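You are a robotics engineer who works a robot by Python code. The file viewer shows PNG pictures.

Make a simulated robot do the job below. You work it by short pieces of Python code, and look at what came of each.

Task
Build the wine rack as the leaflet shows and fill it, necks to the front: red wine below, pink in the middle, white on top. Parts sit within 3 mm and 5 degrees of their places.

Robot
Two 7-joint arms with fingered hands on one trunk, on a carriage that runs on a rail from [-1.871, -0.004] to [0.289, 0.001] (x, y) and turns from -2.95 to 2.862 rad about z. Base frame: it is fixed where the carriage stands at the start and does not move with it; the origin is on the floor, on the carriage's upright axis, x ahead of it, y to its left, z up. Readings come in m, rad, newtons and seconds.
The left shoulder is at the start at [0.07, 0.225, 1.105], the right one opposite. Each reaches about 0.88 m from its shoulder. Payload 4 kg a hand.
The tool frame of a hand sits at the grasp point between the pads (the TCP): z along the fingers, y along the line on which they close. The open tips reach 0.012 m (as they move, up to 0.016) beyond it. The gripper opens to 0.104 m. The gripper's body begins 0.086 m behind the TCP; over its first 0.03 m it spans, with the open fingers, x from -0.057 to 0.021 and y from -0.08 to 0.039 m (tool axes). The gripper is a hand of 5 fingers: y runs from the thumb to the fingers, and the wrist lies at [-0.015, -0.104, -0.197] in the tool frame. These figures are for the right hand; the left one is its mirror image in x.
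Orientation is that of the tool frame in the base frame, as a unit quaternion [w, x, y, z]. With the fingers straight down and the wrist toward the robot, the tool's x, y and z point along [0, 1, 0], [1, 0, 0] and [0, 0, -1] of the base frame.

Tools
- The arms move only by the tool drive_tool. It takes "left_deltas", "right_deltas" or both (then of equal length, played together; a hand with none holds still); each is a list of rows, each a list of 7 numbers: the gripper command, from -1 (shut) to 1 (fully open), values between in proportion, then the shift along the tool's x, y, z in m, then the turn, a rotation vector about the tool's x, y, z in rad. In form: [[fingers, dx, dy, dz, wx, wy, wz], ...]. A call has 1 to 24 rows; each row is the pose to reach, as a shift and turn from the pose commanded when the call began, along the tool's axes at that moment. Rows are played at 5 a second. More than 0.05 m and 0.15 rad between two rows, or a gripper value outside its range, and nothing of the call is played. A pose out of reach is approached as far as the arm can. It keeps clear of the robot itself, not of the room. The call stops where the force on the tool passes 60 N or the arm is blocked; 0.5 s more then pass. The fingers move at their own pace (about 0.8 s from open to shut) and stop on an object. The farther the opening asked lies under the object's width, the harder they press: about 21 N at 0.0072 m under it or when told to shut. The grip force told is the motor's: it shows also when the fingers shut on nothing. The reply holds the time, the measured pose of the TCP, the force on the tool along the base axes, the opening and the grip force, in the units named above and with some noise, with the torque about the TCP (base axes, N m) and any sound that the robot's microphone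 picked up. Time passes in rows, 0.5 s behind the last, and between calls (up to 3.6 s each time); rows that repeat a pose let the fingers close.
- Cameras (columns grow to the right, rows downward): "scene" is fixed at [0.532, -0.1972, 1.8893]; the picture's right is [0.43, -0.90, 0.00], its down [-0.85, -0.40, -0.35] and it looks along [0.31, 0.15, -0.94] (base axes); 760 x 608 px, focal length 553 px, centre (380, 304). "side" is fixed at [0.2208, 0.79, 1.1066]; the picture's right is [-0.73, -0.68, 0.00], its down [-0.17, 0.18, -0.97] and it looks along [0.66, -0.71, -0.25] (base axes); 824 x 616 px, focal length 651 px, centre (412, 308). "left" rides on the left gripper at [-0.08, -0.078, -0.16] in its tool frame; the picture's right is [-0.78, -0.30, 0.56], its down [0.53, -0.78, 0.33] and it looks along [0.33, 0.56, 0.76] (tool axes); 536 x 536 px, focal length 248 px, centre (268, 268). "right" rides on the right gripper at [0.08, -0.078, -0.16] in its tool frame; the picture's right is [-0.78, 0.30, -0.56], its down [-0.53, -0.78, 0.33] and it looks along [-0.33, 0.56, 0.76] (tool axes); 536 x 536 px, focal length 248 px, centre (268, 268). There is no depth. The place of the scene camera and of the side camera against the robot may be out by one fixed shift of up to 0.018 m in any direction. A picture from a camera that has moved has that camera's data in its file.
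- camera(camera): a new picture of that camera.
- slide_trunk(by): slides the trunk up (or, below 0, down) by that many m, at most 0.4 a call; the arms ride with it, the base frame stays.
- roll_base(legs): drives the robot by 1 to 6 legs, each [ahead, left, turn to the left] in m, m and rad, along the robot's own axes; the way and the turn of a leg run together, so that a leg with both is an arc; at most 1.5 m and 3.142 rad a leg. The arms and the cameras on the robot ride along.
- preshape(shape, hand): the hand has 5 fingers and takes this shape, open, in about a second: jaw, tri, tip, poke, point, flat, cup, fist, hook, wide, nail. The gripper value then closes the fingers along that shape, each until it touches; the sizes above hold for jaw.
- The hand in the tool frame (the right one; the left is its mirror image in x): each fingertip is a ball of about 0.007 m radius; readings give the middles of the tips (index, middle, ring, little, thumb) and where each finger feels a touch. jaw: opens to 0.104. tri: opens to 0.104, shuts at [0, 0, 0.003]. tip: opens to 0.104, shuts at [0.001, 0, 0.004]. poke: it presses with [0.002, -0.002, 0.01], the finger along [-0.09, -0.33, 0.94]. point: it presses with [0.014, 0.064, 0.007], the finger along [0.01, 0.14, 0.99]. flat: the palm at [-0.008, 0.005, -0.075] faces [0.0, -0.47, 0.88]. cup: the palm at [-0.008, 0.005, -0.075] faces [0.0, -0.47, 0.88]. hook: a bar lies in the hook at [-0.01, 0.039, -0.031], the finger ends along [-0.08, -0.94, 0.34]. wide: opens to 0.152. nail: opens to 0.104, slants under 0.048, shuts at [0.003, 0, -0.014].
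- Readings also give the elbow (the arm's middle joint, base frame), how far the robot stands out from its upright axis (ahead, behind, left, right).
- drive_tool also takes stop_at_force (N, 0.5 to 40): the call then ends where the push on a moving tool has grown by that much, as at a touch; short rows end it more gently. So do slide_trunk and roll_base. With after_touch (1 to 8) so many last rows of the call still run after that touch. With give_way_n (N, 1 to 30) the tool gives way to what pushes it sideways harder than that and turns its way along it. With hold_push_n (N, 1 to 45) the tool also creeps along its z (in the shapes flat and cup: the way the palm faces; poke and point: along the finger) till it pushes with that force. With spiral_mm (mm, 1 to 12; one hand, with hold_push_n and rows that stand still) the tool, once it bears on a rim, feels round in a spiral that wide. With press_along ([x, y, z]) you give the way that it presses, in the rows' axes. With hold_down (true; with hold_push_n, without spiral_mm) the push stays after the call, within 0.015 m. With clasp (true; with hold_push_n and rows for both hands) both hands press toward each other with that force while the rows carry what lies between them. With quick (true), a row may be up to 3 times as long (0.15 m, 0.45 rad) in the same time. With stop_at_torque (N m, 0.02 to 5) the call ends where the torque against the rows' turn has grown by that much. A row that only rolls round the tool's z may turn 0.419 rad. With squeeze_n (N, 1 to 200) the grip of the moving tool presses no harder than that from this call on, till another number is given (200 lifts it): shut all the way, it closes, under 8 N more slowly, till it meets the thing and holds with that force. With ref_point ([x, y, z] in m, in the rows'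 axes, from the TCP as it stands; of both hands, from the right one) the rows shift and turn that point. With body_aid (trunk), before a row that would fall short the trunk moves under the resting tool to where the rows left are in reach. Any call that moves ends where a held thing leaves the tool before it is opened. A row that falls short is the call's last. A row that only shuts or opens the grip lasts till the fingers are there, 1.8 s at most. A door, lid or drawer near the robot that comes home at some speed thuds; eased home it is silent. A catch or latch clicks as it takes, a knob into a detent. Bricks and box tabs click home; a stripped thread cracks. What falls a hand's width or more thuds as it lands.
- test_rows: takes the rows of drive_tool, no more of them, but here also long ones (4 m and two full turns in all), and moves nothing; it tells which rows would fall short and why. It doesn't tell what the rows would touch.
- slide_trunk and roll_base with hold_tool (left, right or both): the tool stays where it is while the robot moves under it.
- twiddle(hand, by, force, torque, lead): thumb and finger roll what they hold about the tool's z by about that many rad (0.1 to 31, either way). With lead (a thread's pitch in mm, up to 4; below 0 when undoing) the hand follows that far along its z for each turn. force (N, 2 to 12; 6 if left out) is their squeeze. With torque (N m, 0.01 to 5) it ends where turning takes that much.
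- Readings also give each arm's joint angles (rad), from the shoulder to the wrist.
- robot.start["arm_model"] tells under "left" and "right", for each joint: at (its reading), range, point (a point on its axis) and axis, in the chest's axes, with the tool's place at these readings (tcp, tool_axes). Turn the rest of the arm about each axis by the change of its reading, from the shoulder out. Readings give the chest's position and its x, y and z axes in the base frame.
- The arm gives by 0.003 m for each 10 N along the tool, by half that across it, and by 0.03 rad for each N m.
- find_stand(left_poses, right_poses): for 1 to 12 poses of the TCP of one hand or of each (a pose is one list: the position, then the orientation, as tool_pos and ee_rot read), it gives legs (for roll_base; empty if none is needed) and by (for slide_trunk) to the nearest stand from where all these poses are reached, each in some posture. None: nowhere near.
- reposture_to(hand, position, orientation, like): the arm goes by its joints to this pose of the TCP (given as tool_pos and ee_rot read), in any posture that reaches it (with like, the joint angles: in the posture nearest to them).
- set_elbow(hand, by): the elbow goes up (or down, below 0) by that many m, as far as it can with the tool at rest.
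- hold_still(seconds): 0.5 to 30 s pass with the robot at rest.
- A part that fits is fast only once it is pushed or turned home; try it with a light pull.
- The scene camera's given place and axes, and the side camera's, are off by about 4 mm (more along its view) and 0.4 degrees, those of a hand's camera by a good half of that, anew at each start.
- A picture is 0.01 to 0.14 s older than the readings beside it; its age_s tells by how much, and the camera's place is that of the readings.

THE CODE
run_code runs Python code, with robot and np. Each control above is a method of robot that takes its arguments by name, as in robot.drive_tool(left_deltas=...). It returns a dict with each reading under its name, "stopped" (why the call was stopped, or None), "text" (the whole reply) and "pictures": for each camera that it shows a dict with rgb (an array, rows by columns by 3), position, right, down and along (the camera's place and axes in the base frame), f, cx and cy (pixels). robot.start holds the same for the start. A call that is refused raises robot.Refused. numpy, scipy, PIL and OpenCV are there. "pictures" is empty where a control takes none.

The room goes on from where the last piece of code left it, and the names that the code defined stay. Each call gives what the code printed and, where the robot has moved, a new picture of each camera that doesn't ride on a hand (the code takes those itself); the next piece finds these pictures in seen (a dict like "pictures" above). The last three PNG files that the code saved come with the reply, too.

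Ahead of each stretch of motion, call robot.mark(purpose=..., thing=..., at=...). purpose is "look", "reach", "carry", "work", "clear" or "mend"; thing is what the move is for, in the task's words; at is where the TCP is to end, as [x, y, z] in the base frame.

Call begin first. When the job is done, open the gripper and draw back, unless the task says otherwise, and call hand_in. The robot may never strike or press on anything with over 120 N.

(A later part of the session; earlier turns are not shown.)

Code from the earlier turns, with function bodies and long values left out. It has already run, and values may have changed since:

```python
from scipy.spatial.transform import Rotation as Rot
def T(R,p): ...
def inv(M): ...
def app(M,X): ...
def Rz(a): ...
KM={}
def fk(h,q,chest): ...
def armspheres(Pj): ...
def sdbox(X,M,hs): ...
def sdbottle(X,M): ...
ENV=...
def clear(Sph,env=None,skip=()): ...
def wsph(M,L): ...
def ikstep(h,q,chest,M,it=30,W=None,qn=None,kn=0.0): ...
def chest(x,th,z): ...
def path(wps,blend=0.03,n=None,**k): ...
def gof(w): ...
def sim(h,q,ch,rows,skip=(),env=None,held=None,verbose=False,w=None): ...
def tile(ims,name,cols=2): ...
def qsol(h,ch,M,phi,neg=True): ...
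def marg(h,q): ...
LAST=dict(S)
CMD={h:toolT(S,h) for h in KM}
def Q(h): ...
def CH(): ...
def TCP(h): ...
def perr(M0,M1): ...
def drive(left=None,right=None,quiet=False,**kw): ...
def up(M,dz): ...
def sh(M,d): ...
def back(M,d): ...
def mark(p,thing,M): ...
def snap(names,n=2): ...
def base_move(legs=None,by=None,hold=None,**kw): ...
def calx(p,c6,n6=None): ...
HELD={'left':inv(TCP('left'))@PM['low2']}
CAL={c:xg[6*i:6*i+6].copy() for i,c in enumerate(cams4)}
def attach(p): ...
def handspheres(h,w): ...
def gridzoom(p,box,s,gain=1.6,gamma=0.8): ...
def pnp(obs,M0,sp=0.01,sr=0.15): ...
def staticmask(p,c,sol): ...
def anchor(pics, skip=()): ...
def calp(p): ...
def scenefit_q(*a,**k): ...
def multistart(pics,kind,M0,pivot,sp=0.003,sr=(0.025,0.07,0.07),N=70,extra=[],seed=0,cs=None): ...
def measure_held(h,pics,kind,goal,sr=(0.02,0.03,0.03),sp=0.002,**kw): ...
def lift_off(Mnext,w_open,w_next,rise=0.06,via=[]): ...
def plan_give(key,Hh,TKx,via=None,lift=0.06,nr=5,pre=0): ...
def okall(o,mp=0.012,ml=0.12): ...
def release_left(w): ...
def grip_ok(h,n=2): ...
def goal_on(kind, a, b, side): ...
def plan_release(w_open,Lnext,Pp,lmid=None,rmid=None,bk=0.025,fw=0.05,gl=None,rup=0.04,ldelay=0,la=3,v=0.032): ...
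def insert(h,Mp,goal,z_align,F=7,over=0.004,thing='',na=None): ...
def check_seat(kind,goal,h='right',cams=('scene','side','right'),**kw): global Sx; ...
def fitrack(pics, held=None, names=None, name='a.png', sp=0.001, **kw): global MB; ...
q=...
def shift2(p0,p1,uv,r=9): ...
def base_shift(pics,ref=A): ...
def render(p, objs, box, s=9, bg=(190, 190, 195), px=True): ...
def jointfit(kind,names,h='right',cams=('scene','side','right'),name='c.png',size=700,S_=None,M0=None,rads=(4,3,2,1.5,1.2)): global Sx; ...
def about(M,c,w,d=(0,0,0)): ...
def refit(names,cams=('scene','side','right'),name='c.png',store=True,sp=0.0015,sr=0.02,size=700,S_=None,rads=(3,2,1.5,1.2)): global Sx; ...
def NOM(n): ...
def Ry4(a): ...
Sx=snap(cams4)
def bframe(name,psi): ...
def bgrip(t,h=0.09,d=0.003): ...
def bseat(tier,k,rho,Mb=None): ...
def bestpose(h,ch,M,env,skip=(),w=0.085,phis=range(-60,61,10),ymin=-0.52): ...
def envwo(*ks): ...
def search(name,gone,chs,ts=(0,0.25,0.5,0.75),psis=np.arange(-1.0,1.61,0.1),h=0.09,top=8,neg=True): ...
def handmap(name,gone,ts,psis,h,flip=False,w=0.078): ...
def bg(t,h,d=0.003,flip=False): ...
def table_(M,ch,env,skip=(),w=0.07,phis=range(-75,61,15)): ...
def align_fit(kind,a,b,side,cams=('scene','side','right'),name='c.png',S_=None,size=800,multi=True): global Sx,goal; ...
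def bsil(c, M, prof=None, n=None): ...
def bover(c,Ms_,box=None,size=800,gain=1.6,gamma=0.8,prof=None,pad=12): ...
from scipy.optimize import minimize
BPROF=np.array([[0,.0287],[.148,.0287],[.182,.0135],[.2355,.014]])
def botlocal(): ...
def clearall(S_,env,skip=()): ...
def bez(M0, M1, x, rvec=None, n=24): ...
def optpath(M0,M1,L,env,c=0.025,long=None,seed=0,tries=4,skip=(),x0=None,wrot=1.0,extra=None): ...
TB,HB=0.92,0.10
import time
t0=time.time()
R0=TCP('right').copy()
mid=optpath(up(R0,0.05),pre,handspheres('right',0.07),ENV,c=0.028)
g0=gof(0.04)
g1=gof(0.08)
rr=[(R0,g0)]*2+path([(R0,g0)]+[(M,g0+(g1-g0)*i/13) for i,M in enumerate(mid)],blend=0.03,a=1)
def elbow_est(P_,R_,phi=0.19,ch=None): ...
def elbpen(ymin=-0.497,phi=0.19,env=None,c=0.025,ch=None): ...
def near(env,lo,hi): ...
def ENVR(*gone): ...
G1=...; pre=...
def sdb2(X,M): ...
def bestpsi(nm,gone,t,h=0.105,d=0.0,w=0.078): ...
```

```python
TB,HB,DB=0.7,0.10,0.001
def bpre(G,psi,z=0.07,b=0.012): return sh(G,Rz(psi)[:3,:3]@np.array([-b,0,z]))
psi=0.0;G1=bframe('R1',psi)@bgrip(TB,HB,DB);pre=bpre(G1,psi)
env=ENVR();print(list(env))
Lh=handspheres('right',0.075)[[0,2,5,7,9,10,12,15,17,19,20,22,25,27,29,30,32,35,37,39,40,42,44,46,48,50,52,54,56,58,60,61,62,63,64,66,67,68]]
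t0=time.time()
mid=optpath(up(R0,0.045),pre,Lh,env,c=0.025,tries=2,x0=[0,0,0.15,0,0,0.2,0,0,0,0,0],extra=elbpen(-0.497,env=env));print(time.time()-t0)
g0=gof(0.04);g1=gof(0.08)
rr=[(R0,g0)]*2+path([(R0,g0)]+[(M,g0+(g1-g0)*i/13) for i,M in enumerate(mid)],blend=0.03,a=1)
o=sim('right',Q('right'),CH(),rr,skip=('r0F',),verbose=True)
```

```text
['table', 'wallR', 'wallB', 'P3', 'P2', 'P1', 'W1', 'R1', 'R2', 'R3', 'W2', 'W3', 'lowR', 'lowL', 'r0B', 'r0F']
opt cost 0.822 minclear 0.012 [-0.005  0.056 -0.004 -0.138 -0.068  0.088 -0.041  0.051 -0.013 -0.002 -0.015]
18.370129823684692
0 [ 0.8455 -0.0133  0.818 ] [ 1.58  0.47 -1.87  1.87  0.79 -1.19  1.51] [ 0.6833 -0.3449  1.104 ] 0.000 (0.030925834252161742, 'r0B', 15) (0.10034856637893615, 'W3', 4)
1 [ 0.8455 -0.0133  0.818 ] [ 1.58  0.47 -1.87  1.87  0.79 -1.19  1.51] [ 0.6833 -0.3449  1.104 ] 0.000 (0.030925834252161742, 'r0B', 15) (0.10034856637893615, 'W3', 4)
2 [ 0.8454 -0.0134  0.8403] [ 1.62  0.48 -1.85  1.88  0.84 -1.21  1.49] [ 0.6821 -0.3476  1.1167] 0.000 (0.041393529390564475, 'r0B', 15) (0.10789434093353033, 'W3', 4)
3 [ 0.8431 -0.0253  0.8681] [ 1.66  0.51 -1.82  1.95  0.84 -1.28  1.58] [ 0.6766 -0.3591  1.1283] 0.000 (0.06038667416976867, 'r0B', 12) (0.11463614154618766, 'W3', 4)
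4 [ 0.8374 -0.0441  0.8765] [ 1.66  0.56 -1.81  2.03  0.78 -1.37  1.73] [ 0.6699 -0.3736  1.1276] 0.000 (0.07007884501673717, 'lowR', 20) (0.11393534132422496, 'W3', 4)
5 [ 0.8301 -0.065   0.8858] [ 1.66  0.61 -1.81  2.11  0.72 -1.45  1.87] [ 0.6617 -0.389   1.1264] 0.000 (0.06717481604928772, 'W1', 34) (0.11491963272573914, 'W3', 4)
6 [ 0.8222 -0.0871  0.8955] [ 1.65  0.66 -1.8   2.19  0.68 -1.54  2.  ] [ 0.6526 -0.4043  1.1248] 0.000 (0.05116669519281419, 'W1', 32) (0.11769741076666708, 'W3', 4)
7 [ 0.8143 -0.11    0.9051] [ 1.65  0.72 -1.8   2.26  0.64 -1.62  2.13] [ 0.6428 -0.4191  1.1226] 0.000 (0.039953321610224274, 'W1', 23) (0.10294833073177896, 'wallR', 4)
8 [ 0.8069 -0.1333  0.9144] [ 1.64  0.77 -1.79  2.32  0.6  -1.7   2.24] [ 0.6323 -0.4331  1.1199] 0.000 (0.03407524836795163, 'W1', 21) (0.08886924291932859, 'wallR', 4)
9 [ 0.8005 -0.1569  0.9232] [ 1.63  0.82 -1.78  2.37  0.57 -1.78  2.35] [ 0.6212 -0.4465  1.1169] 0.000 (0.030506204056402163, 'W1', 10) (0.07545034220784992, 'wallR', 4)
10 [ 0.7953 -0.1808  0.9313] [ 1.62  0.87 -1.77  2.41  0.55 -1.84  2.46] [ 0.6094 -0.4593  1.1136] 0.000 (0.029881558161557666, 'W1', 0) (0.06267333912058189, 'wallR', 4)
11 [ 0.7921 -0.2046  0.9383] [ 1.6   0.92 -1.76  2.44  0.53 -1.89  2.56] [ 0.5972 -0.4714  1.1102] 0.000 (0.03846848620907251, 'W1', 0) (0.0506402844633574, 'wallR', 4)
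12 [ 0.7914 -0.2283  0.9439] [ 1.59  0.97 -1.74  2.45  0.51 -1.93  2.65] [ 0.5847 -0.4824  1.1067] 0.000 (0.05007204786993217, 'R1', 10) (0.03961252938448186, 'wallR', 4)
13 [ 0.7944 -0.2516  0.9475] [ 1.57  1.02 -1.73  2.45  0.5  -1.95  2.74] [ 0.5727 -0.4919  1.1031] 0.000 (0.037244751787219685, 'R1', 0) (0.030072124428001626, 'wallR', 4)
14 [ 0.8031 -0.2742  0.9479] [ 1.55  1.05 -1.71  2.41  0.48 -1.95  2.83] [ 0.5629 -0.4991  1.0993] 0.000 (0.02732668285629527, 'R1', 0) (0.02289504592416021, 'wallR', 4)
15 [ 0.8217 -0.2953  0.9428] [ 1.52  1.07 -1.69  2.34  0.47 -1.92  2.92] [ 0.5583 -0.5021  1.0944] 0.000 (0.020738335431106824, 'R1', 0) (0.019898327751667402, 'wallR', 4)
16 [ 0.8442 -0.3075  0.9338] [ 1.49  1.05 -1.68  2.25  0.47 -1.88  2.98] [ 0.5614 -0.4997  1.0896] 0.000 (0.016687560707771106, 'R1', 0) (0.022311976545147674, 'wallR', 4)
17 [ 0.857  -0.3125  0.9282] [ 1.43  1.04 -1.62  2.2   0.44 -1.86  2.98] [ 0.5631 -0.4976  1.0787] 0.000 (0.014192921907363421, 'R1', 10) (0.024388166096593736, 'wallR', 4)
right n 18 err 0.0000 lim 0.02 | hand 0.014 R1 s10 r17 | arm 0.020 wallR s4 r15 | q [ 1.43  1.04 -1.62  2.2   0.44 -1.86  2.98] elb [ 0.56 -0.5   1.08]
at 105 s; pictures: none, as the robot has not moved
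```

```python
def jpath(h,q0,q1,ch,w,env,n=25,held=None,verbose=False):
    res=[]
    for u in np.linspace(0,1,n):
        q=q0+(q1-q0)*u;F,Pj,_=fk(h,q,ch);Hs=wsph(F,handspheres(h,w) if held is None else np.r_[handspheres(h,w),held]);res.append((clear(Hs,env),clear(armspheres(Pj),env),F[:3,3]))
        if verbose: print('%.2f'%u,res[-1])
    a=min(res,key=lambda r:r[0][0]);b=min(res,key=lambda r:r[1][0]);return a[0],b[1],res
C=CH()
for zl in(0.06,0.10):
  ql,_=ikstep('right',Q('right'),C,up(R0,zl))
  for nm,M in(('pre',pre),('pre hi',bpre(G1,psi,0.12,0.04)),('pre hi2',bpre(G1,psi,0.16,0.03)),('front',bpre(G1,psi,0.10,0.08))):
    for ph in(-25,-45):
        q1=qsol('right',C,M,ph)
        if q1 is None: print(zl,nm,ph,None);continue
        a,b,res=jpath('right',ql,q1,C,0.06,env);print(zl,nm,ph,np.round(q1,2),a,b)
for ph in(-25,-35,-45,-60):
    print(ph,[None if (q:=qsol('right',C,M,ph)) is None else (np.round(q[3:],2).tolist(),round(clear(armspheres(fk('right',q,C)[1]),e)[0],3)) for M,e in((G1,env),(bframe('R2',0.08)@bgrip(TB,HB,DB),ENVR('R1')),(bframe('R3',-0.4)@bgrip(TB,HB,DB),ENVR('R1','R2')),(bseat(0,-1,0.35)@bgrip(TB,HB,DB),env))])
```

```text
0.06 pre -25 [ 0.75  0.9  -0.82  2.2   0.1  -1.98  2.55] (-0.027385733759465868, 'W1', 20) (0.049903269417883436, 'wallR', 4)
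0.06 pre -45 [ 0.5   0.66 -0.47  2.2  -0.18 -1.97  2.2 ] (-0.01973004448359532, 'R1', 13) (0.07348169945525847, 'W3', 4)
0.06 pre hi -25 None
0.06 pre hi -45 None
0.06 pre hi2 -25 None
0.06 pre hi2 -45 None
0.06 front -25 None
0.06 front -45 None
0.1 pre -25 [ 0.75  0.9  -0.82  2.2   0.1  -1.98  2.55] (-0.020624357416938997, 'R1', 3) (0.049903269417883436, 'wallR', 4)
0.1 pre -45 [ 0.5   0.66 -0.47  2.2  -0.18 -1.97  2.2 ] (-0.020842058109324865, 'W1', 30) (0.07377493837274758, 'W3', 4)
0.1 pre hi -25 None
0.1 pre hi -45 None
0.1 pre hi2 -25 None
0.1 pre hi2 -45 None
0.1 front -25 None
0.1 front -45 None
-25 [([2.08, -0.02, -1.84, 2.62], 0.058), ([1.4, 0.1, -1.29, 2.39], 0.03), ([0.7, 0.06, -1.34, 2.59], 0.025), ([1.94, 0.82, -1.26, -0.74], 0.098)]
-35 [([2.08, -0.14, -1.82, 2.46], 0.081), ([1.4, 0.01, -1.29, 2.27], 0.034), ([0.7, -0.08, -1.34, 2.53], 0.029), ([1.94, 0.76, -1.37, -0.85], 0.105)]
-45 [([2.08, -0.26, -1.79, 2.3], 0.111), ([1.4, -0.09, -1.29, 2.15], 0.038), ([0.7, -0.23, -1.33, 2.46], 0.034), ([1.94, 0.68, -1.47, -0.96], 0.108)]
-60 [([2.08, -0.42, -1.71, 2.08], 0.144), ([1.4, -0.24, -1.26, 1.97], 0.047), ([0.7, -0.45, -1.3, 2.37], 0.044), ([1.94, 0.55, -1.6, -1.14], 0.109)]
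at 105 s; pictures: none, as the robot has not moved
```

```python
ORD=['R1','R2','R3','P1','P2','P3','W1','W3','W2']
def posescore(M,ch,env,ph=11):
    q=qsol('right',ch,M,ph)
    if q is None: return -1,None
    c=clear(armspheres(fk('right',q,ch)[1]),env)[0];m=min(marg('right',q),(q[3]-0.35))
    return min(m/0.25,c/0.025),q
HC={}
for i,nm in enumerate(ORD):
    for t in(0.5,0.7,0.85):
        HC[nm,t]=[(a[1],a[0]) for a in bestpsi(nm,ORD[:i],t,0.10,0.001)[::2] if a[0]>0.013]
stands=[(x,th,z) for th in(0.04,0.3,0.55) for x in(0.287,0.2) for z in(1.105,1.2,1.3)]
print(' '*22,'  '.join('%-14s'%n for n in ORD))
for st in stands:
    ch=chest(*st);row=[]
    for i,nm in enumerate(ORD):
        env=near(envwo('rimL','rimR','base',*ORD[:i+1]),(0.7,-0.7),(1.3,-0.15));best=(-1,0,0)
        for t in(0.5,0.7,0.85):
            for psi,c in HC[nm,t][::(1 if len(HC[nm,t])<10 else 2)]:
                G=bframe(nm,psi)@bgrip(t,0.1,0.001);s=min(1.5,c/0.015)
                for M in(G,up(G,0.18)):
                    s=min(s,posescore(M,ch,env)[0])
                    if s<best[0]: break
                if s>best[0]: best=(s,t,psi)
        row.append('%4.1f %.2f %4.1f'%best)
    print('%-22s'%(st,),'  '.join(row))
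```

```text
R1              R2              R3              P1              P2              P3              W1              W3              W2            
(0.287, 0.04, 1.105)    0.3 0.85  0.2   1.1 0.85  0.1   0.9 0.85 -0.3  -1.0 0.00  0.0   0.9 0.70  0.6   0.2 0.50  0.5   1.1 0.85  0.6  -1.0 0.00  0.0   0.4 0.85 -0.2
(0.287, 0.04, 1.2)      0.2 0.50 -0.2   1.1 0.85  0.1   0.9 0.85 -0.2  -1.0 0.00  0.0   1.3 0.85  0.8  -1.0 0.00  0.0   0.8 0.85  0.6  -0.5 0.50 -0.3   0.3 0.85 -0.2
(0.287, 0.04, 1.3)      0.4 0.50 -0.2   0.9 0.85  0.2  -1.0 0.00  0.0  -1.0 0.00  0.0   1.5 0.85  0.8  -1.0 0.00  0.0   0.7 0.85  0.8   0.3 0.70 -0.5   0.5 0.50 -0.8
(0.2, 0.04, 1.105)      1.2 0.85  0.3   1.2 0.85  0.1  -1.0 0.00  0.0  -1.0 0.00  0.0   1.4 0.50  0.7  -1.0 0.00  0.0   1.5 0.85  0.6   0.4 0.85 -0.2   1.5 0.85  0.0
(0.2, 0.04, 1.2)        0.8 0.85  0.3   1.1 0.70  0.1  -1.0 0.00  0.0  -1.0 0.00  0.0  -0.1 0.70  0.6  -1.0 0.00  0.0   1.5 0.85  0.8   0.0 0.50 -0.5   1.2 0.85  0.0
(0.2, 0.04, 1.3)        0.8 0.85  0.5  -1.0 0.00  0.0  -1.0 0.00  0.0  -1.0 0.00  0.0  -1.0 0.00  0.0  -1.0 0.00  0.0   1.5 0.85  1.0   0.5 0.50 -0.5   1.2 0.85  0.2
(0.287, 0.3, 1.105)     0.3 0.85  0.2   0.9 0.85  0.1   0.8 0.85 -0.5  -1.0 0.00  0.0   0.7 0.70  0.6   1.5 0.70  0.5   0.7 0.85  0.6   0.3 0.50  0.6   0.5 0.85 -0.2
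(0.287, 0.3, 1.2)       0.3 0.85  0.3   0.9 0.85  0.1   1.0 0.85 -0.2  -1.0 0.00  0.0   1.1 0.85  0.8   1.1 0.70  0.5   0.6 0.85  0.6   0.1 0.85  0.8   0.4 0.85 -0.2
(0.287, 0.3, 1.3)       0.5 0.50 -0.1   0.7 0.85  0.2   1.2 0.85 -0.1  -1.0 0.00  0.0   1.5 0.85  0.8  -1.0 0.00  0.0   0.7 0.85  0.8   0.3 0.70 -0.5   0.5 0.50 -0.6
(0.2, 0.3, 1.105)       1.1 0.85  0.3   1.2 0.85  0.1   0.7 0.70 -0.2  -1.0 0.00  0.0   1.3 0.85  0.8  -1.0 0.00  0.0   1.5 0.85  0.8   0.3 0.85 -0.2   1.3 0.85  0.0
(0.2, 0.3, 1.2)         0.7 0.85  0.5   1.2 0.85  0.1  -1.0 0.00  0.0  -1.0 0.00  0.0   1.5 0.85  0.8  -1.0 0.00  0.0   1.2 0.85  0.6   0.1 0.50 -0.5   0.8 0.85  0.0
(0.2, 0.3, 1.3)         0.7 0.85  0.5   0.9 0.85  0.2  -1.0 0.00  0.0  -1.0 0.00  0.0   0.2 0.70  0.6  -1.0 0.00  0.0   1.4 0.85  1.0   0.5 0.50 -0.5   1.0 0.85  0.2
(0.287, 0.55, 1.105)    0.4 0.85  0.5   1.0 0.85  0.1   0.8 0.85 -0.5  -1.0 0.00  0.0   0.7 0.85  0.8   1.2 0.85  0.3   1.2 0.50  1.3   0.5 0.85 -0.2   1.2 0.85  0.0
(0.287, 0.55, 1.2)      0.1 0.50 -0.2   1.0 0.85  0.1   1.0 0.85 -0.2  -1.0 0.00  0.0   1.2 0.85  0.8   1.5 0.70  0.5  -1.0 0.00  0.0   0.4 0.85  0.2   1.2 0.85  0.6
(0.287, 0.55, 1.3)     -1.0 0.00  0.0   0.7 0.85  0.2   1.0 0.85 -0.1  -1.0 0.00  0.0   0.5 0.50 -0.6   0.5 0.70  0.5   0.5 0.85  0.6   0.1 0.70 -0.6   0.3 0.50 -0.8
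(0.2, 0.55, 1.105)      1.4 0.85  0.5   1.2 0.85  0.1   1.2 0.85 -0.2  -1.0 0.00  0.0   1.3 0.85  0.8   0.2 0.50  0.5   1.5 0.70  1.0   1.1 0.85  0.2   1.5 0.85  0.0
(0.2, 0.55, 1.2)       -1.0 0.00  0.0   0.9 0.85  0.2   1.0 0.70 -0.2  -1.0 0.00  0.0   1.2 0.85  1.0  -1.0 0.00  0.0   1.2 0.85  0.6   1.1 0.85  1.1   0.8 0.85 -0.2
(0.2, 0.55, 1.3)        0.4 0.85  0.3   1.1 0.85  0.1  -1.0 0.00  0.0  -1.0 0.00  0.0   1.4 0.85  0.8  -1.0 0.00  0.0   1.5 0.70  1.3  -1.0 0.00  0.0   1.5 0.85  0.3
at 105 s; pictures: none, as the robot has not moved
```

```python
def scan(stands,phs,names,gone_of,ts=(0.5,0.7,0.85),lift=0.18):
    print(' '*26,'  '.join('%-14s'%n for n in names))
    for st in stands:
      for ph in phs:
        ch=chest(*st);row=[]
        for nm in names:
            env=near(envwo('rimL','rimR','base',nm,*gone_of[nm]),(0.7,-0.7),(1.3,-0.15));best=(-1,0,0)
            for t in ts:
                for psi,c in HC[nm,t][::(1 if len(HC[nm,t])<14 else 2)]:
                    G=bframe(nm,psi)@bgrip(t,0.1,0.001);s=min(1.5,c/0.015)
                    for M in(G,up(G,lift)):
                        s=min(s,posescore(M,ch,env,ph)[0])
                        if s<best[0]: break
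                    if s>best[0]: best=(s,t,psi)
            row.append('%4.1f %.2f %4.1f'%best)
        print('%-22s %3d'%(st,ph),'  '.join(row))
gone_of={nm:ORD[:i] for i,nm in enumerate(ORD)}
scan([(0.287,0.04,1.105),(0.287,0.15,1.105),(0.287,0.3,1.105),(0.287,0.04,1.03),(0.287,0.3,1.03)],(25,35,45,55),ORD,gone_of)
for t in(0.5,0.7,0.85,1.0):
    for g in(ORD[:3],ORD[:3]+['P2'],ORD[:3]+['P2','P3']):
        o=bestpsi('P1',g,t,0.1,0.001);print('P1',t,g[3:],'best %.3f psi %.2f %s s%d'%max(o))
```

```text
R1              R2              R3              P1              P2              P3              W1              W3              W2            
(0.287, 0.04, 1.105)    25  0.4 0.50 -0.2   1.0 0.85  0.1   1.2 0.85 -0.3  -1.0 0.00  0.0   1.2 0.85  0.8   0.2 0.50  0.5   0.8 0.85  1.0   0.3 0.50 -0.3   0.1 0.50 -0.8
(0.287, 0.04, 1.105)    35 -1.0 0.00  0.0  -1.0 0.00  0.0   1.1 0.85 -0.3  -1.0 0.00  0.0   0.2 0.85 -0.5   0.2 0.50  0.5   0.7 0.50  0.0  -0.8 0.85  0.5  -1.0 0.00  0.0
(0.287, 0.04, 1.105)    45 -1.0 0.00  0.0  -1.0 0.00  0.0  -1.0 0.00  0.0  -1.0 0.00  0.0   0.2 0.85 -0.5  -1.0 0.00  0.0   0.5 0.85 -0.6  -0.5 0.85  1.0  -1.0 0.00  0.0
(0.287, 0.04, 1.105)    55 -1.0 0.00  0.0  -1.0 0.00  0.0  -1.0 0.00  0.0  -1.0 0.00  0.0  -1.0 0.00  0.0  -1.0 0.00  0.0  -1.0 0.00  0.0   0.4 0.85  0.8  -1.0 0.00  0.0
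(0.287, 0.15, 1.105)    25 -1.0 0.00  0.0   0.8 0.85  0.1   1.1 0.85 -0.4  -1.0 0.00  0.0   0.9 0.85  0.8   1.0 0.70  0.5   0.5 0.50  0.0   0.3 0.50 -0.5   0.2 0.50 -0.8
(0.287, 0.15, 1.105)    35 -1.0 0.00  0.0  -1.0 0.00  0.0   0.9 0.85 -0.5  -1.0 0.00  0.0   0.1 0.85 -0.5   1.0 0.70  0.5   0.5 0.70 -0.2  -0.4 0.85  0.3  -0.0 0.85  0.5
(0.287, 0.15, 1.105)    45 -1.0 0.00  0.0  -1.0 0.00  0.0  -1.0 0.00  0.0  -1.0 0.00  0.0   0.0 0.85 -0.6  -1.0 0.00  0.0  -1.0 0.00  0.0   0.2 0.85  0.0   0.2 0.70  0.5
(0.287, 0.15, 1.105)    55 -1.0 0.00  0.0  -1.0 0.00  0.0  -1.0 0.00  0.0  -1.0 0.00  0.0  -1.0 0.00  0.0  -1.0 0.00  0.0  -1.0 0.00  0.0   0.4 0.85  1.1   0.9 0.70  0.6
(0.287, 0.3, 1.105)     25  0.5 0.85  0.5   0.7 0.85  0.1   0.8 0.85 -0.4  -1.0 0.00  0.0   0.3 0.70  0.8   1.4 0.85  0.5   0.9 0.85  1.0   0.2 0.50 -0.3   0.5 0.85  0.0
(0.287, 0.3, 1.105)     35 -1.0 0.00  0.0  -1.0 0.00  0.0  -1.0 0.00  0.0  -1.0 0.00  0.0  -1.0 0.00  0.0   0.7 0.85  0.3   1.0 0.85  1.3   0.3 0.50 -0.3   0.5 0.85  0.3
(0.287, 0.3, 1.105)     45  0.3 0.50  0.5  -1.0 0.00  0.0  -1.0 0.00  0.0  -1.0 0.00  0.0  -1.0 0.00  0.0  -1.0 0.00  0.0   1.3 0.50  1.3   0.3 0.85  0.0   0.5 0.70  0.6
(0.287, 0.3, 1.105)     55  0.3 0.50  0.5  -1.0 0.00  0.0  -1.0 0.00  0.0  -1.0 0.00  0.0  -1.0 0.00  0.0  -1.0 0.00  0.0   0.8 0.50  1.3   0.3 0.70 -0.3   1.0 0.70  0.8
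(0.287, 0.04, 1.03)     25 -1.0 0.00  0.0   1.2 0.85  0.1   0.8 0.70 -0.5  -1.0 0.00  0.0   1.0 0.70  0.6   1.1 0.50  0.5   0.8 0.85  0.6  -0.4 0.85  0.0  -0.9 0.70  0.6
(0.287, 0.04, 1.03)     35 -1.0 0.00  0.0  -1.0 0.00  0.0   0.9 0.85 -0.3  -1.0 0.00  0.0  -0.7 0.85 -0.3   1.1 0.50  0.5   0.5 0.50 -0.2   0.1 0.85  0.2   0.2 0.85  0.5
(0.287, 0.04, 1.03)     45 -1.0 0.00  0.0  -1.0 0.00  0.0  -1.0 0.00  0.0  -1.0 0.00  0.0  -0.4 0.85 -0.3  -1.0 0.00  0.0   0.4 0.70 -0.5   0.3 0.70  0.2   0.8 0.85  0.6
(0.287, 0.04, 1.03)     55 -1.0 0.00  0.0  -1.0 0.00  0.0  -1.0 0.00  0.0  -1.0 0.00  0.0  -1.0 0.00  0.0  -1.0 0.00  0.0  -1.0 0.00  0.0   0.2 0.50  0.8   0.5 0.70  0.6
(0.287, 0.3, 1.03)      25  0.6 0.85  0.5  -1.0 0.00  0.0   0.8 0.85 -0.5  -1.0 0.00  0.0  -0.4 0.85 -0.5   1.3 0.85  0.5   0.8 0.85  1.0   0.4 0.85  0.8   0.7 0.85  0.0
(0.287, 0.3, 1.03)      35  0.5 0.85  0.6  -1.0 0.00  0.0  -1.0 0.00  0.0  -1.0 0.00  0.0  -0.3 0.85 -0.3  -0.0 0.85  0.2   1.0 0.85  1.3   0.4 0.50 -0.6   0.9 0.85  0.3
(0.287, 0.3, 1.03)      45  0.4 0.85  0.0  -1.0 0.00  0.0  -1.0 0.00  0.0  -1.0 0.00  0.0  -1.0 0.00  0.0  -1.0 0.00  0.0   0.7 0.50  1.3   0.7 0.50 -0.6   0.8 0.85  0.8
(0.287, 0.3, 1.03)      55 -1.0 0.00  0.0  -1.0 0.00  0.0  -1.0 0.00  0.0  -1.0 0.00  0.0  -1.0 0.00  0.0  -1.0 0.00  0.0   0.2 0.50  1.3   0.1 0.50 -0.6   0.5 0.70  0.8
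P1 0.5 [] best 0.006 psi 1.20 W3 s64
P1 0.5 ['P2'] best 0.006 psi 1.20 W3 s64
P1 0.5 ['P2', 'P3'] best 0.006 psi 1.20 W3 s64
P1 0.7 [] best 0.008 psi 1.24 W1 s42
P1 0.7 ['P2'] best 0.008 psi 1.24 W1 s42
P1 0.7 ['P2', 'P3'] best 0.008 psi 1.24 W1 s42
P1 0.85 [] best 0.008 psi 1.24 W1 s44
P1 0.85 ['P2'] best 0.008 psi 1.24 W1 s44
P1 0.85 ['P2', 'P3'] best 0.008 psi 1.24 W1 s44
P1 1.0 [] best 0.008 psi 1.28 W1 s42
P1 1.0 ['P2'] best 0.008 psi 1.28 W1 s42
P1 1.0 ['P2', 'P3'] best 0.008 psi 1.28 W1 s42
at 105 s; pictures: none, as the robot has not moved
```

```python
ch1=CH().copy();ch1[0,3]-=0.09;dB=np.array([-0.09,0,0])
TB=0.78;psi=0.28;G1=bframe('R1',psi)@bgrip(TB,HB,DB);pre=bpre(G1,psi)
Rl=T(Rz(-0.3)[:3,:3]@R0[:3,:3],R0[:3,3]+[0.01,-0.03,0.085])
g0=gof(0.04);g1=gof(0.08)
ra=[(R0,g0)]*2+path([(R0,g0),(up(R0,0.045),g0),(Rl,gof(0.06))],blend=0.03,a=1)
oa=sim('right',Q('right'),CH(),ra,skip=('r0F',));qa=oa[-1][0]
Rs=sh(Rl,dB)
print('ride',clear(np.vstack([wsph(sh(Rl,dB*u),handspheres('right',0.06)) for u in(0,.5,1)])),clear(np.vstack([wsph(sh(TCP('left'),dB*u),handspheres('left',0.104)) for u in np.linspace(0,1,8)])))
mid=optpath(Rs,pre,Lh,env,c=0.025,tries=2,x0=[0,0,0.05,-0.05,0,0.05,0,0,0,0,0],extra=elbpen(-0.49,env=env,ch=ch1))
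rb=path([(M,gof(0.06)+(g1-gof(0.06))*i/13) for i,M in enumerate(mid)],blend=0.02,a=1)
ob=sim('right',qa,ch1,rb+path([(pre,g1),(G1,g1)],n=4),skip=('R1',),verbose=True);qg=ob[-1][0]
```

```text
right n 7 err 0.0000 lim 0.57 | hand 0.031 r0B s15 r0 | arm 0.100 W3 s4 r0 | q [ 1.72  0.48 -1.78  1.88  0.99 -1.44  1.65] elb [ 0.68 -0.35  1.15]
ride (0.052839711813952, 'r0F', 69) (0.024063063886399665, 'r2_3', 178)
opt cost 0.622 minclear 0.134 [-0.003  0.002 -0.     0.002  0.024 -0.002 -0.    -0.006 -0.005  0.004  0.003]
0 [ 0.7698 -0.0565  0.9042] [ 1.72  0.52 -1.78  1.9   0.96 -1.44  1.7 ] [ 0.5835 -0.3617  1.1479] 0.000 (0.061115313901454714, 'r0F', 0) (0.1603185946554498, 'wallR', 4)
1 [ 0.7786 -0.0823  0.9065] [ 1.71  0.6  -1.78  1.94  0.9  -1.44  1.8 ] [ 0.5728 -0.3842  1.1433] 0.000 (0.061768078584652795, 'r0F', 0) (0.137843008350586, 'wallR', 4)
2 [ 0.7877 -0.1074  0.9089] [ 1.7   0.66 -1.78  1.97  0.84 -1.45  1.9 ] [ 0.5616 -0.404   1.138 ] 0.000 (0.05460231995572198, 'W1', 23) (0.11799078188563546, 'wallR', 4)
3 [ 0.797  -0.132   0.9112] [ 1.68  0.73 -1.77  1.99  0.79 -1.45  1.99] [ 0.5503 -0.4215  1.1324] 0.000 (0.03508393238613755, 'W1', 14) (0.10049824394987635, 'wallR', 4)
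4 [ 0.8062 -0.1566  0.9135] [ 1.66  0.78 -1.77  2.    0.74 -1.45  2.09] [ 0.5388 -0.4369  1.1267] 0.000 (0.016214482960006778, 'W1', 11) (0.08510828612604933, 'wallR', 4)
5 [ 0.8154 -0.1813  0.9158] [ 1.65  0.83 -1.76  2.    0.69 -1.44  2.18] [ 0.5275 -0.4504  1.1211] 0.000 (-0.00045262536293055183, 'W1', 0) (0.07157119643875405, 'wallR', 4)
6 [ 0.8244 -0.2065  0.9182] [ 1.62  0.88 -1.75  2.    0.64 -1.44  2.28] [ 0.5164 -0.4623  1.1157] 0.000 (-0.0022547828298471358, 'W1', 0) (0.05965517057841414, 'wallR', 4)
7 [ 0.8332 -0.2324  0.9206] [ 1.6   0.93 -1.74  1.99  0.6  -1.44  2.37] [ 0.5055 -0.4728  1.1107] 0.000 (0.01956116011569902, 'W1', 0) (0.04916915607013535, 'wallR', 4)
8 [ 0.8416 -0.2591  0.9231] [ 1.58  0.97 -1.72  1.97  0.57 -1.43  2.46] [ 0.4951 -0.482   1.1062] 0.000 (0.023296763511540555, 'W1', 40) (0.039952314914006706, 'wallR', 4)
9 [ 0.8497 -0.2868  0.9256] [ 1.56  1.01 -1.71  1.95  0.54 -1.42  2.56] [ 0.485  -0.4901  1.1023] 0.000 (0.019904578293810673, 'W1', 40) (0.031865947674316455, 'wallR', 4)
10 [ 0.8549 -0.3059  0.9274] [ 1.55  1.03 -1.7   1.93  0.53 -1.41  2.62] [ 0.4786 -0.495   1.1   ] 0.000 (0.025889310188320955, 'W1', 40) (0.027042741271322626, 'wallR', 4)
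11 [ 0.8575 -0.3156  0.9282] [ 1.54  1.04 -1.69  1.92  0.52 -1.4   2.65] [ 0.4756 -0.4971  1.099 ] 0.000 (0.024630410279737315, 'W3', 25) (0.024874060079446217, 'wallR', 4)
12 [ 0.8598 -0.3149  0.9142] [ 1.52  1.03 -1.7   1.9   0.5  -1.39  2.67] [ 0.4783 -0.495   1.0941] 0.000 (0.02117296657332067, 'W3', 25) (0.027010599335305432, 'wallR', 4)
13 [ 0.8644 -0.3136  0.8862] [ 1.47  1.01 -1.72  1.86  0.45 -1.35  2.71] [ 0.484  -0.49    1.0839] 0.000 (0.022756794642853764, 'W1', 40) (0.03196774515850083, 'wallR', 4)
14 [ 0.8675 -0.3127  0.8676] [ 1.44  0.99 -1.74  1.83  0.42 -1.33  2.74] [ 0.4879 -0.4862  1.0768] 0.000 (0.020591064171270743, 'W1', 40) (0.03579291400011615, 'wallR', 4)
15 [ 0.869  -0.3123  0.8582] [ 1.42  0.98 -1.75  1.82  0.4  -1.32  2.76] [ 0.49   -0.4841  1.0731] 0.000 (0.019545678119040736, 'W1', 40) (0.037864830459730506, 'wallR', 4)
right n 16 err 0.0000 lim 0.24 | hand -0.002 W1 s0 r6 | arm 0.025 wallR s4 r11 | q [ 1.42  0.98 -1.75  1.82  0.4  -1.32  2.76] elb [ 0.49 -0.48  1.07]
at 105 s; pictures: none, as the robot has not moved
```

```python
RHO=0.3
def carryplan(G,name,Pp,q0,ch,env,Hb,lift=0.04,tries=2,x0=None,c=0.03,seed=0,verbose=True,ymin=-0.49):
    Lb=np.r_[handspheres('right',0.057)[[0,5,9,10,15,19,20,25,29,30,35,39,40,44,48,50,52,54,56,58,60,61,62,63,64,66,67,68]],wsph(Hb,botlocal())]
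    mid=optpath(up(G,lift),Pp,Lb,env,c=c,long=np.array([0,0,1.]),tries=tries,seed=seed,x0=[0,0,0.2,0,0,0.2,0,0,0,0,0] if x0 is None else x0,extra=elbpen(ymin,env=env,ch=ch))
    rows=path([(G,-1)]+[(M,-1) for M in mid],blend=0.03,a=3,b=2,w=0.147)
    o=sim('right',q0,ch,rows,env=env,held=wsph(Hb,botlocal()),w=0.057,verbose=verbose,skip=('table',));return rows,o
Hb=inv(bgrip(TB,HB,DB));Ps=bseat(0,-1,RHO)@inv(Hb)
print('seat',Ps[:3,3],clear(wsph(Ps,handspheres('right',0.066)),env))
t0=time.time();rc,oc=carryplan(G1,'R1',up(Ps,0.035),qg,ch1,ENVR('R1'),Hb);print(time.time()-t0)
```

```text
seat [ 0.8678 -0.0772  0.8522] (0.0678968858624609, 'table', 0)
opt cost 1.304 minclear 0.020 [ 0.11  -0.091  0.199  0.045  0.067  0.272  0.033  0.014 -0.045 -0.041  0.011]
0 [ 0.869  -0.3123  0.8694] [ 1.44  0.99 -1.74  1.83  0.42 -1.33  2.74] [ 0.4888 -0.4856  1.0774] 0.000 (0.028754914119113233, 'W1', 40) (0.03641978539556752, 'wallR', 4)
1 [ 0.8698 -0.3122  0.8917] [ 1.48  1.   -1.72  1.85  0.46 -1.35  2.69] [ 0.4868 -0.4879  1.0859] 0.000 (0.028634171577728178, 'W1', 40) (0.034051888761040885, 'wallR', 4)
2 [ 0.8765 -0.3118  0.9127] [ 1.52  1.   -1.73  1.85  0.44 -1.33  2.6 ] [ 0.486  -0.4892  1.0943] 0.000 (0.02796324003292005, 'W1', 40) (0.032843285975666506, 'wallR', 4)
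3 [ 0.886  -0.3112  0.931 ] [ 1.56  1.01 -1.75  1.85  0.4  -1.29  2.47] [ 0.485  -0.4901  1.1019] 0.000 (0.029707829734484485, 'W1', 40) (0.03186101535960868, 'wallR', 4)
4 [ 0.8946 -0.309   0.9487] [ 1.6   1.01 -1.77  1.84  0.36 -1.24  2.35] [ 0.4842 -0.4908  1.1094] 0.000 (0.03479944454029408, 'W1', 40) (0.031180815358289607, 'wallR', 4)
5 [ 0.9021 -0.305   0.9659] [ 1.64  1.01 -1.79  1.83  0.34 -1.19  2.23] [ 0.4837 -0.491   1.1168] 0.000 (0.03213998795524356, 'W1', 75) (0.031011445089206127, 'wallR', 4)
6 [ 0.9091 -0.3     0.9827] [ 1.68  1.01 -1.81  1.82  0.32 -1.13  2.11] [ 0.4833 -0.4909  1.1245] 0.000 (0.02975623020048489, 'W1', 75) (0.031105598764557055, 'wallR', 4)
7 [ 0.9147 -0.2927  0.9983] [ 1.73  1.   -1.83  1.82  0.3  -1.07  1.98] [ 0.4837 -0.49    1.1323] 0.000 (0.02972387905833265, 'W1', 75) (0.03199201357957711, 'wallR', 4)
8 [ 0.9198 -0.2846  1.0134] [ 1.77  1.   -1.85  1.81  0.3  -1.01  1.85] [ 0.4842 -0.4887  1.1406] 0.000 (0.03152732190467651, 'W1', 74) (0.03334567255237271, 'wallR', 4)
9 [ 0.9234 -0.2743  1.0268] [ 1.81  0.99 -1.87  1.8   0.31 -0.95  1.73] [ 0.4855 -0.4863  1.1495] 0.000 (0.029890374561182355, 'W1', 42) (0.03566573425993254, 'wallR', 4)
10 [ 0.9263 -0.263   1.0393] [ 1.86  0.97 -1.9   1.79  0.34 -0.89  1.59] [ 0.4872 -0.4832  1.1591] 0.000 (0.030818632381199355, 'W1', 41) (0.038779297734565635, 'wallR', 4)
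11 [ 0.9278 -0.2499  1.0498] [ 1.9   0.95 -1.93  1.78  0.37 -0.83  1.46] [ 0.4896 -0.4789  1.1698] 0.000 (0.0325706223513466, 'P1', 71) (0.043065856509964265, 'wallR', 4)
12 [ 0.9284 -0.2356  1.0584] [ 1.95  0.93 -1.97  1.77  0.41 -0.77  1.32] [ 0.4923 -0.4734  1.1815] 0.000 (0.031163695931574965, 'P1', 70) (0.04855563014722415, 'wallR', 4)
13 [ 0.9278 -0.2201  1.065 ] [ 2.    0.89 -2.01  1.76  0.47 -0.71  1.19] [ 0.4955 -0.4664  1.1945] 0.000 (0.031061369411621517, 'P1', 70) (0.05556673041093581, 'wallR', 4)
14 [ 0.9259 -0.2035  1.0682] [ 2.06  0.86 -2.06  1.75  0.54 -0.66  1.05] [ 0.4989 -0.4578  1.2086] 0.000 (0.030648611238537102, 'P1', 69) (0.06423810522183489, 'wallR', 4)
15 [ 0.9231 -0.1863  1.0689] [ 2.11  0.81 -2.11  1.74  0.61 -0.6   0.91] [ 0.5024 -0.447   1.224 ] 0.000 (0.03320771946359469, 'P1', 69) (0.07496299974043137, 'wallR', 4)
16 [ 0.9189 -0.1685  1.0654] [ 2.16  0.76 -2.18  1.73  0.69 -0.55  0.78] [ 0.5061 -0.4341  1.2398] 0.000 (0.032985053453877894, 'P1', 81) (0.08791708843054098, 'wallR', 4)
17 [ 0.9137 -0.1507  1.0574] [ 2.2   0.7  -2.24  1.72  0.77 -0.49  0.66] [ 0.5101 -0.4187  1.2556] 0.000 (0.030879851308888408, 'P1', 81) (0.10326532289815067, 'wallR', 4)
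18 [ 0.9076 -0.1334  1.0449] [ 2.24  0.63 -2.31  1.72  0.85 -0.43  0.54] [ 0.5145 -0.4006  1.2708] 0.000 (0.02897221862185028, 'P1', 81) (0.12143621688046509, 'wallR', 4)
19 [ 0.9005 -0.1171  1.0267] [ 2.26  0.56 -2.39  1.71  0.92 -0.37  0.43] [ 0.5198 -0.3798  1.2838] 0.000 (0.036046979227202305, 'P1', 81) (0.1422424895806283, 'wallR', 4)
20 [ 0.8927 -0.1027  1.0017] [ 2.27  0.48 -2.46  1.71  0.97 -0.3   0.33] [ 0.5267 -0.3569  1.2929] 0.000 (0.04871891612756305, 'P1', 82) (0.16507710531473913, 'wallR', 4)
21 [ 0.8844 -0.0908  0.9699] [ 2.26  0.4  -2.53  1.7   1.01 -0.23  0.25] [ 0.5358 -0.3328  1.2964] 0.000 (0.0671032972255732, 'W1', 42) (0.18919176594970227, 'wallR', 4)
22 [ 0.876  -0.0822  0.9309] [ 2.2   0.37 -2.53  1.69  1.11 -0.21  0.03] [ 0.5501 -0.3231  1.2811] 0.000 (0.0628415527184765, 'r0F', 75) (0.1736905101766085, 'W1', 9)
23 [ 0.8705 -0.0788  0.9018] [ 2.15  0.35 -2.54  1.67  1.16 -0.2  -0.1 ] [ 0.56   -0.316   1.2689] 0.000 (0.03440798244651855, 'r0F', 74) (0.15927355693444195, 'W1', 9)
24 [ 0.8678 -0.0772  0.8872] [ 2.12  0.34 -2.55  1.66  1.2  -0.19 -0.18] [ 0.565  -0.313   1.2616] 0.000 (0.020083890998290218, 'r0B', 69) (0.15238675121458758, 'W1', 9)
right n 25 err 0.0000 lim 0.02 | hand 0.020 r0B s69 r24 | arm 0.031 wallR s4 r5 | q [ 2.12  0.34 -2.55  1.66  1.2  -0.19 -0.18] elb [ 0.56 -0.31  1.26]
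12.251787424087524
at 105 s; pictures: none, as the robot has not moved
```

```python
def ikfast(h,q,ch,P_,Rm,it=2):
    Qs=[];PJ=[];E=[];rng=KM[h]['rng'];I6=1e-4*np.eye(6)
    for p,R in zip(P_,Rm):
        for i in range(it):
            F,Pj,Ax=fk(h,q,ch);D=R@F[:3,:3].T;e=np.r_[p-F[:3,3],0.15*(D[2,1]-D[1,2]),0.15*(D[0,2]-D[2,0]),0.15*(D[1,0]-D[0,1])]
            d=F[:3,3]-Pj;J=np.array([Ax[:,1]*d[:,2]-Ax[:,2]*d[:,1],Ax[:,2]*d[:,0]-Ax[:,0]*d[:,2],Ax[:,0]*d[:,1]-Ax[:,1]*d[:,0],0.3*Ax[:,0],0.3*Ax[:,1],0.3*Ax[:,2]])
            q=q+J.T@np.linalg.solve(J@J.T+I6,e)
        Qs.append(q);PJ.append(Pj);E.append(np.linalg.norm(e))
    return np.array(Qs),np.array(PJ),np.array(E)
def armpen(q0,ch,env,h='right',c=0.025,ml=0.22,endw=0.0,qend=None):
    rng=KM[h]['rng']
    def f(P_,R_):
        Qs,PJ,E=ikfast(h,q0,ch,P_,R_.as_matrix());m=np.minimum(Qs-rng[:,0],rng[:,1]-Qs);m[:,3]=np.minimum(rng[3,1]-Qs[:,3]+0.1,Qs[:,3]-0.3)
        v=np.maximum(0,ml-m);pen=2*(v*v).sum()+10*(np.maximum(0,E-0.01)**2).sum()
        e,w=PJ[:,3],PJ[:,5];S_=np.vstack([np.c_[e,np.full(len(e),0.078)]]+[np.c_[e*(1-t)+w*t,np.full(len(e),0.056-0.012*t)] for t in(0.3,0.55,0.8)]);v=np.maximum(0,c-clearall(S_,env));pen+=300*v@v+v.sum()
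        pen+=0.03*np.abs(np.diff(Qs,axis=0)).sum()
        if qend is not None: pen+=endw*((Qs[-1]-qend)**2).sum()
        return pen
    return f
t0=time.time();P_,R_=bez(Rs,pre,np.zeros(11),Rot.from_matrix(pre[:3,:3]@Rs[:3,:3].T).as_rotvec());print(armpen(qa,ch1,ENVR())(P_,R_),time.time()-t0)
```

```text
0.0772841026554495 0.027205705642700195
at 105 s; pictures: none, as the robot has not moved
```

```python
t0=time.time();env=ENVR()
mid=optpath(Rs,pre,Lh,env,c=0.025,tries=1,x0=[-0.02,0,0.0,-0.08,-0.03,0.03,0,0,0,0,0],extra=armpen(qa,ch1,env))
rb=path([(M,gof(0.06)+(g1-gof(0.06))*i/13) for i,M in enumerate(mid)],blend=0.02,a=1)
ob=sim('right',qa,ch1,rb);ob=sim('right',qa,ch1,rb+path([(pre,g1),(G1,g1)],n=4),skip=('R1',));qg=ob[-1][0];print(time.time()-t0)
def carryplan(G,Pp,q0,ch,env,Hb,lift=0.04,tries=1,x0=None,c=0.028,seed=0,verbose=False,**kw):
    Lb=np.r_[handspheres('right',0.057)[[0,5,9,10,15,19,20,25,29,30,35,39,40,44,48,50,52,54,56,58,60,61,62,63,64,66,67,68]],wsph(Hb,botlocal())]
    ql,_=ikstep('right',q0,ch,up(G,lift))
    mid=optpath(up(G,lift),Pp,Lb,env,c=c,long=np.array([0,0,1.]),tries=tries,seed=seed,x0=[0,0,0.2,0,0,0.2,0,0,0,0,0] if x0 is None else x0,extra=armpen(ql,ch,env,**kw))
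    rows=path([(G,-1)]+[(M,-1) for M in mid],blend=0.03,a=3,b=2,w=0.147)
    o=sim('right',q0,ch,rows,env=env,held=wsph(Hb,botlocal()),w=0.057,verbose=verbose,skip=('table',));return rows,o
RHO=0.25;Ps=bseat(0,-1,RHO)@inv(Hb)
rc,oc=carryplan(G1,up(Ps,0.035),qg,ch1,ENVR('R1'),Hb,x0=[0.05,-0.05,0.2,0,0.05,0.25,0,0,0,0,0],verbose=True);print(time.time()-t0)
```

```text
opt cost 0.785 minclear 0.012 [ 0.027 -0.031 -0.003 -0.08  -0.098  0.075 -0.009  0.033 -0.022  0.015 -0.086]
right n 13 err 0.0000 lim 0.30 | hand 0.015 R1 s10 r12 | arm 0.024 wallR s4 r11 | q [ 1.59  1.04 -1.75  1.92  0.54 -1.39  2.67] elb [ 0.48 -0.5   1.11]
right n 17 err 0.0000 lim 0.22 | hand 0.020 W1 s40 r16 | arm 0.024 wallR s4 r11 | q [ 1.47  0.97 -1.81  1.82  0.42 -1.31  2.78] elb [ 0.49 -0.48  1.08]
20.761275053024292
opt cost 1.482 minclear 0.020 [ 0.011 -0.082  0.186 -0.     0.036  0.308  0.002 -0.008 -0.001  0.032 -0.031]
0 [ 0.869  -0.3123  0.8693] [ 1.49  0.98 -1.8   1.83  0.44 -1.32  2.77] [ 0.4911 -0.4845  1.0858] 0.000 (0.02875885410357997, 'W1', 40) (0.037476138976640996, 'wallR', 4)
1 [ 0.8691 -0.3121  0.8913] [ 1.53  0.99 -1.79  1.85  0.47 -1.34  2.72] [ 0.4885 -0.4871  1.0944] 0.000 (0.028755806334544172, 'W1', 40) (0.03488018337599959, 'wallR', 4)
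2 [ 0.8699 -0.311   0.9176] [ 1.59  1.01 -1.79  1.87  0.49 -1.34  2.6 ] [ 0.4854 -0.4899  1.1061] 0.000 (0.028941198302831032, 'W1', 40) (0.0321296801410403, 'wallR', 4)
3 [ 0.8711 -0.3084  0.9431] [ 1.65  1.02 -1.8   1.89  0.5  -1.33  2.45] [ 0.4821 -0.4922  1.1182] 0.000 (0.03516952517134816, 'W1', 40) (0.02981026623372303, 'wallR', 4)
4 [ 0.872  -0.3031  0.967 ] [ 1.71  1.02 -1.81  1.9   0.51 -1.32  2.29] [ 0.4795 -0.4934  1.1294] 0.000 (0.03421387487695822, 'W1', 75) (0.028573438989419955, 'wallR', 4)
5 [ 0.8726 -0.2956  0.9893] [ 1.77  1.02 -1.82  1.91  0.53 -1.29  2.14] [ 0.4776 -0.4937  1.1401] 0.000 (0.03064779251980246, 'W1', 74) (0.02826654501111199, 'wallR', 4)
6 [ 0.873  -0.2863  1.01  ] [ 1.82  1.02 -1.82  1.92  0.56 -1.26  1.99] [ 0.4764 -0.4932  1.1504] 0.000 (0.029231760566839512, 'W1', 73) (0.02884580325298887, 'wallR', 4)
7 [ 0.8732 -0.2752  1.0281] [ 1.87  1.01 -1.83  1.92  0.59 -1.22  1.84] [ 0.4762 -0.4916  1.1601] 0.000 (0.02872616062868358, 'W1', 72) (0.030388572291895802, 'wallR', 4)
8 [ 0.8732 -0.2628  1.044 ] [ 1.92  1.   -1.84  1.92  0.63 -1.17  1.69] [ 0.4766 -0.4893  1.1694] 0.000 (0.028758470405182927, 'W1', 72) (0.03273300560973465, 'wallR', 4)
9 [ 0.8731 -0.2493  1.0574] [ 1.96  0.98 -1.84  1.91  0.67 -1.13  1.55] [ 0.4778 -0.4861  1.1783] 0.000 (0.02866142634872391, 'W1', 71) (0.035895254776883226, 'wallR', 4)
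10 [ 0.8728 -0.2349  1.0673] [ 1.99  0.97 -1.85  1.9   0.71 -1.07  1.4 ] [ 0.4797 -0.4823  1.1865] 0.000 (0.02862869187792234, 'W1', 70) (0.03974925034210626, 'wallR', 4)
11 [ 0.8725 -0.2201  1.0747] [ 2.02  0.94 -1.86  1.89  0.76 -1.02  1.26] [ 0.4822 -0.4777  1.1944] 0.000 (0.02905459745780725, 'W1', 70) (0.04430388822597127, 'wallR', 4)
12 [ 0.8721 -0.2049  1.0785] [ 2.04  0.92 -1.88  1.87  0.81 -0.96  1.12] [ 0.4854 -0.4726  1.2015] 0.000 (0.02838490340458023, 'W1', 69) (0.049442133995424145, 'wallR', 4)
13 [ 0.8716 -0.1897  1.0788] [ 2.06  0.9  -1.89  1.86  0.86 -0.91  0.98] [ 0.4892 -0.4669  1.2077] 0.000 (0.02762996025658789, 'W1', 69) (0.05508499361198023, 'wallR', 4)
14 [ 0.8711 -0.1746  1.0763] [ 2.07  0.87 -1.91  1.84  0.92 -0.85  0.83] [ 0.4935 -0.4606  1.2134] 0.000 (0.027775218299496866, 'W1', 69) (0.06139843597899726, 'wallR', 4)
15 [ 0.8706 -0.1601  1.0692] [ 2.08  0.84 -1.94  1.83  0.97 -0.79  0.69] [ 0.4985 -0.454   1.2177] 0.000 (0.026848891707758404, 'W1', 69) (0.06803742025394273, 'wallR', 4)
16 [ 0.87   -0.146   1.0594] [ 2.08  0.81 -1.97  1.81  1.02 -0.73  0.55] [ 0.5042 -0.4466  1.2213] 0.000 (0.02739206384645935, 'P1', 80) (0.07543796932416742, 'wallR', 4)
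17 [ 0.8695 -0.1328  1.0453] [ 2.08  0.78 -2.    1.8   1.07 -0.68  0.4 ] [ 0.5106 -0.4387  1.2235] 0.000 (0.029056756347640066, 'P1', 81) (0.08333454908133249, 'wallR', 4)
18 [ 0.8691 -0.1206  1.0277] [ 2.07  0.75 -2.03  1.78  1.11 -0.62  0.25] [ 0.5179 -0.43    1.2245] 0.000 (0.03189449430794465, 'P1', 82) (0.09196969533587247, 'wallR', 4)
19 [ 0.8687 -0.1093  1.0068] [ 2.06  0.71 -2.07  1.77  1.16 -0.57  0.11] [ 0.5259 -0.4204  1.2243] 0.000 (0.0405112432848554, 'P1', 82) (0.10158986611644434, 'wallR', 4)
20 [ 0.8684 -0.0995  0.9815] [ 2.04  0.67 -2.11  1.75  1.19 -0.52 -0.04] [ 0.535  -0.41    1.2219] 0.000 (0.05466706777949774, 'P1', 82) (0.11197866833277821, 'wallR', 4)
21 [ 0.8681 -0.0906  0.9537] [ 2.01  0.63 -2.15  1.73  1.22 -0.47 -0.18] [ 0.5448 -0.3981  1.2182] 0.000 (0.06569532891492427, 'P1', 81) (0.1239291856637131, 'wallR', 4)
22 [ 0.8679 -0.0836  0.921 ] [ 1.98  0.59 -2.2   1.7   1.23 -0.43 -0.31] [ 0.5556 -0.3851  1.2113] 0.000 (0.05239385083915723, 'r0B', 80) (0.13686554290000857, 'wallR', 4)
23 [ 0.8679 -0.0793  0.8985] [ 1.95  0.55 -2.23  1.68  1.23 -0.4  -0.39] [ 0.563  -0.3752  1.206 ] 0.000 (0.031006536991072805, 'r0B', 69) (0.1467744152793296, 'wallR', 4)
24 [ 0.8678 -0.0772  0.8872] [ 1.94  0.53 -2.25  1.67  1.24 -0.38 -0.44] [ 0.5668 -0.3698  1.2032] 0.000 (0.020083890998290218, 'r0B', 69) (0.14154536072999654, 'W1', 9)
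right n 25 err 0.0000 lim 0.24 | hand 0.020 r0B s69 r24 | arm 0.028 wallR s4 r5 | q [ 1.94  0.53 -2.25  1.67  1.24 -0.38 -0.44] elb [ 0.57 -0.37  1.2 ]
41.74963927268982
at 105 s; pictures: none, as the robot has not moved
```

```python
mark('clear','front rail of the lowest tier',Rl);r=drive(right=ra);HELD.pop('right',None)
def roll_to(x,th=None,**kw):
    x0,y0,t0_=LAST['robot x, y, heading'];d=Rz(-t0_)[:2,:2]@np.array([x-x0,(x-x0)*0.0023]);return base_move(legs=[[float(d[0]),float(d[1]),0.0 if th is None else float(th-t0_)]],**kw)
mark('reach','first red wine bottle',pre);r=roll_to(0.197)
print(np.round(perr(Rs,CMD['right']),1),np.round(perr(ch1,CH()),1))
ob=sim('right',Q('right'),CH(),rb)
assert np.abs(perr(Rs,CMD['right'])[:3]).max()<12
r=drive(right=rb)
Sx=snap(['scene','side','right'])
tile([bover(calx(Sx[k],CAL[k]),[ENV['R1'][1]],size=700,pad=40) for k in Sx],'c.png',cols=3)
```

```text
Traceback (most recent call last):
  File "code110", line 1, in <module>
    mark('clear','front rail of the lowest tier',Rl);r=drive(right=ra);HELD.pop('right',None)
                                                       ~~~~~^^^^^^^^^^
  File "code20", line 23, in drive
    if x: rr[h]=x+[x[-1]]*(n-len(x));a[h+'_deltas']=deltas(h,rr[h])
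                                                    ~~~~~~^^^^^^^^^
  File "code20", line 19, in deltas
    def deltas(h,rows): return [row(CMD[h],M,g) for M,g in rows]
                                ~~~^^^^^^^^^^^^
TypeError: 'list' object is not callable
at 105 s; pictures: none, as the robot has not moved
```

```python
def row(M0,M,g):
    D=inv(M0)@M;return [float(g)]+[float(v) for v in D[:3,3]]+[float(v) for v in Rot.from_matrix(D[:3,:3]).as_rotvec()]
import types,dis,builtins,ast
def globs(co):
    s={i.argval for i in dis.get_instructions(co) if i.opname=='LOAD_GLOBAL'}
    for k in co.co_consts:
        if isinstance(k,types.CodeType): s|=globs(k)
    return s
use={}
for n_,f_ in list(globals().items()):
    if isinstance(f_,types.FunctionType) and f_.__code__.co_filename.startswith('code'):
        for g_ in globs(f_.__code__):
            if not hasattr(builtins,g_) or g_ in globals(): use.setdefault(g_,[]).append(n_)
print({g_:(type(globals().get(g_)).__name__,v[:4]) for g_,v in use.items() if not callable(globals().get(g_)) and not isinstance(globals().get(g_),types.ModuleType)})
```

```text
{'robot': ('Robot', ['cam', 'drive', 'test', 'mark']), 'KM': ('dict', ['fk', 'ikstep', 'sim', 'ikswivel']), 'ENV': ('dict', ['clear', 'botsph', 'setenv', 'cal']), 'GP': ('dict', ['solids', 'setenv', 'slot', 'partsph']), 'WTH': ('dict', ['picksamples', 'multistart']), 'COV': ('ndarray', ['efit']), 'BPROF': ('ndarray', ['botsph', 'bsil', 'sdb2']), 'B': ('dict', ['camdelta', 'unpack0', 'setenv']), 'A': ('dict', ['camdelta', 'unpack0']), 'gk': ('list', ['unpack0', 'prior0', 'unpackg']), 'cams4': ('list', ['unpack0', 'unpackg']), 'pk': ('list', ['unpack0', 'build0', 'unpackg', 'buildg']), 'PL': ('dict', ['unpack0', 'build0', 'setenv', 'unpackg']), 'leafsol': ('list', ['build0',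 'buildg', 'scenefit', 'fitrack']), 'x0': ('ndarray', ['prior0']), 'I3': ('ndarray', ['setenv', 'back']), 'ML': ('ndarray', ['setenv']), 'ZT': ('float64', ['setenv']), 'PM': ('dict', ['setenv', 'known', 'scenefit', 'plan_give']), 'MB': ('ndarray', ['setenv', 'slot', 'known', 'scenefit']), 'GV': ('ndarray', ['giver']), 'TK': ('ndarray', ['taker']), 'UP': ('ndarray', ['hand_pose', 'slot']), 'LAST': ('dict', ['Q', 'CH', 'TCP', 'upd']), 'CMD': ('dict', ['report', 'deltas', 'drive', 'go']), 'S': ('dict', ['report', 'upd']), 'LOG': ('list', ['upd']), 'GR': ('dict', ['drive', 'go', 'line', 'hold']), 'CAL': ('dict', ['cal', 'fitpart', 'coarse', 'multistart']), 'ng': ('int', ['unpackg', 'priorg']), 'PICS': ('list', ['unpackg']), 'HELD': ('dict', ['fitheld', 'both', 'measure_held', 'take']), 'RACK': ('dict', ['scenefit', 'racksol', 'goal_on', 'fitrack']), 'GSH2': ('ndarray', ['plan_give']), 'Sx': ('dict', ['check_seat', 'jointfit', 'refit', 'align_fit']), 'MB0': ('ndarray', ['base_shift']), 'goal': ('ndarray', ['jointfit', 'align_fit']), 'RB': ('float', ['bseat']), 'FL': ('ndarray', ['bg']), 'HC': ('dict', ['scan'])}
at 105 s; pictures: none, as the robot has not moved
```

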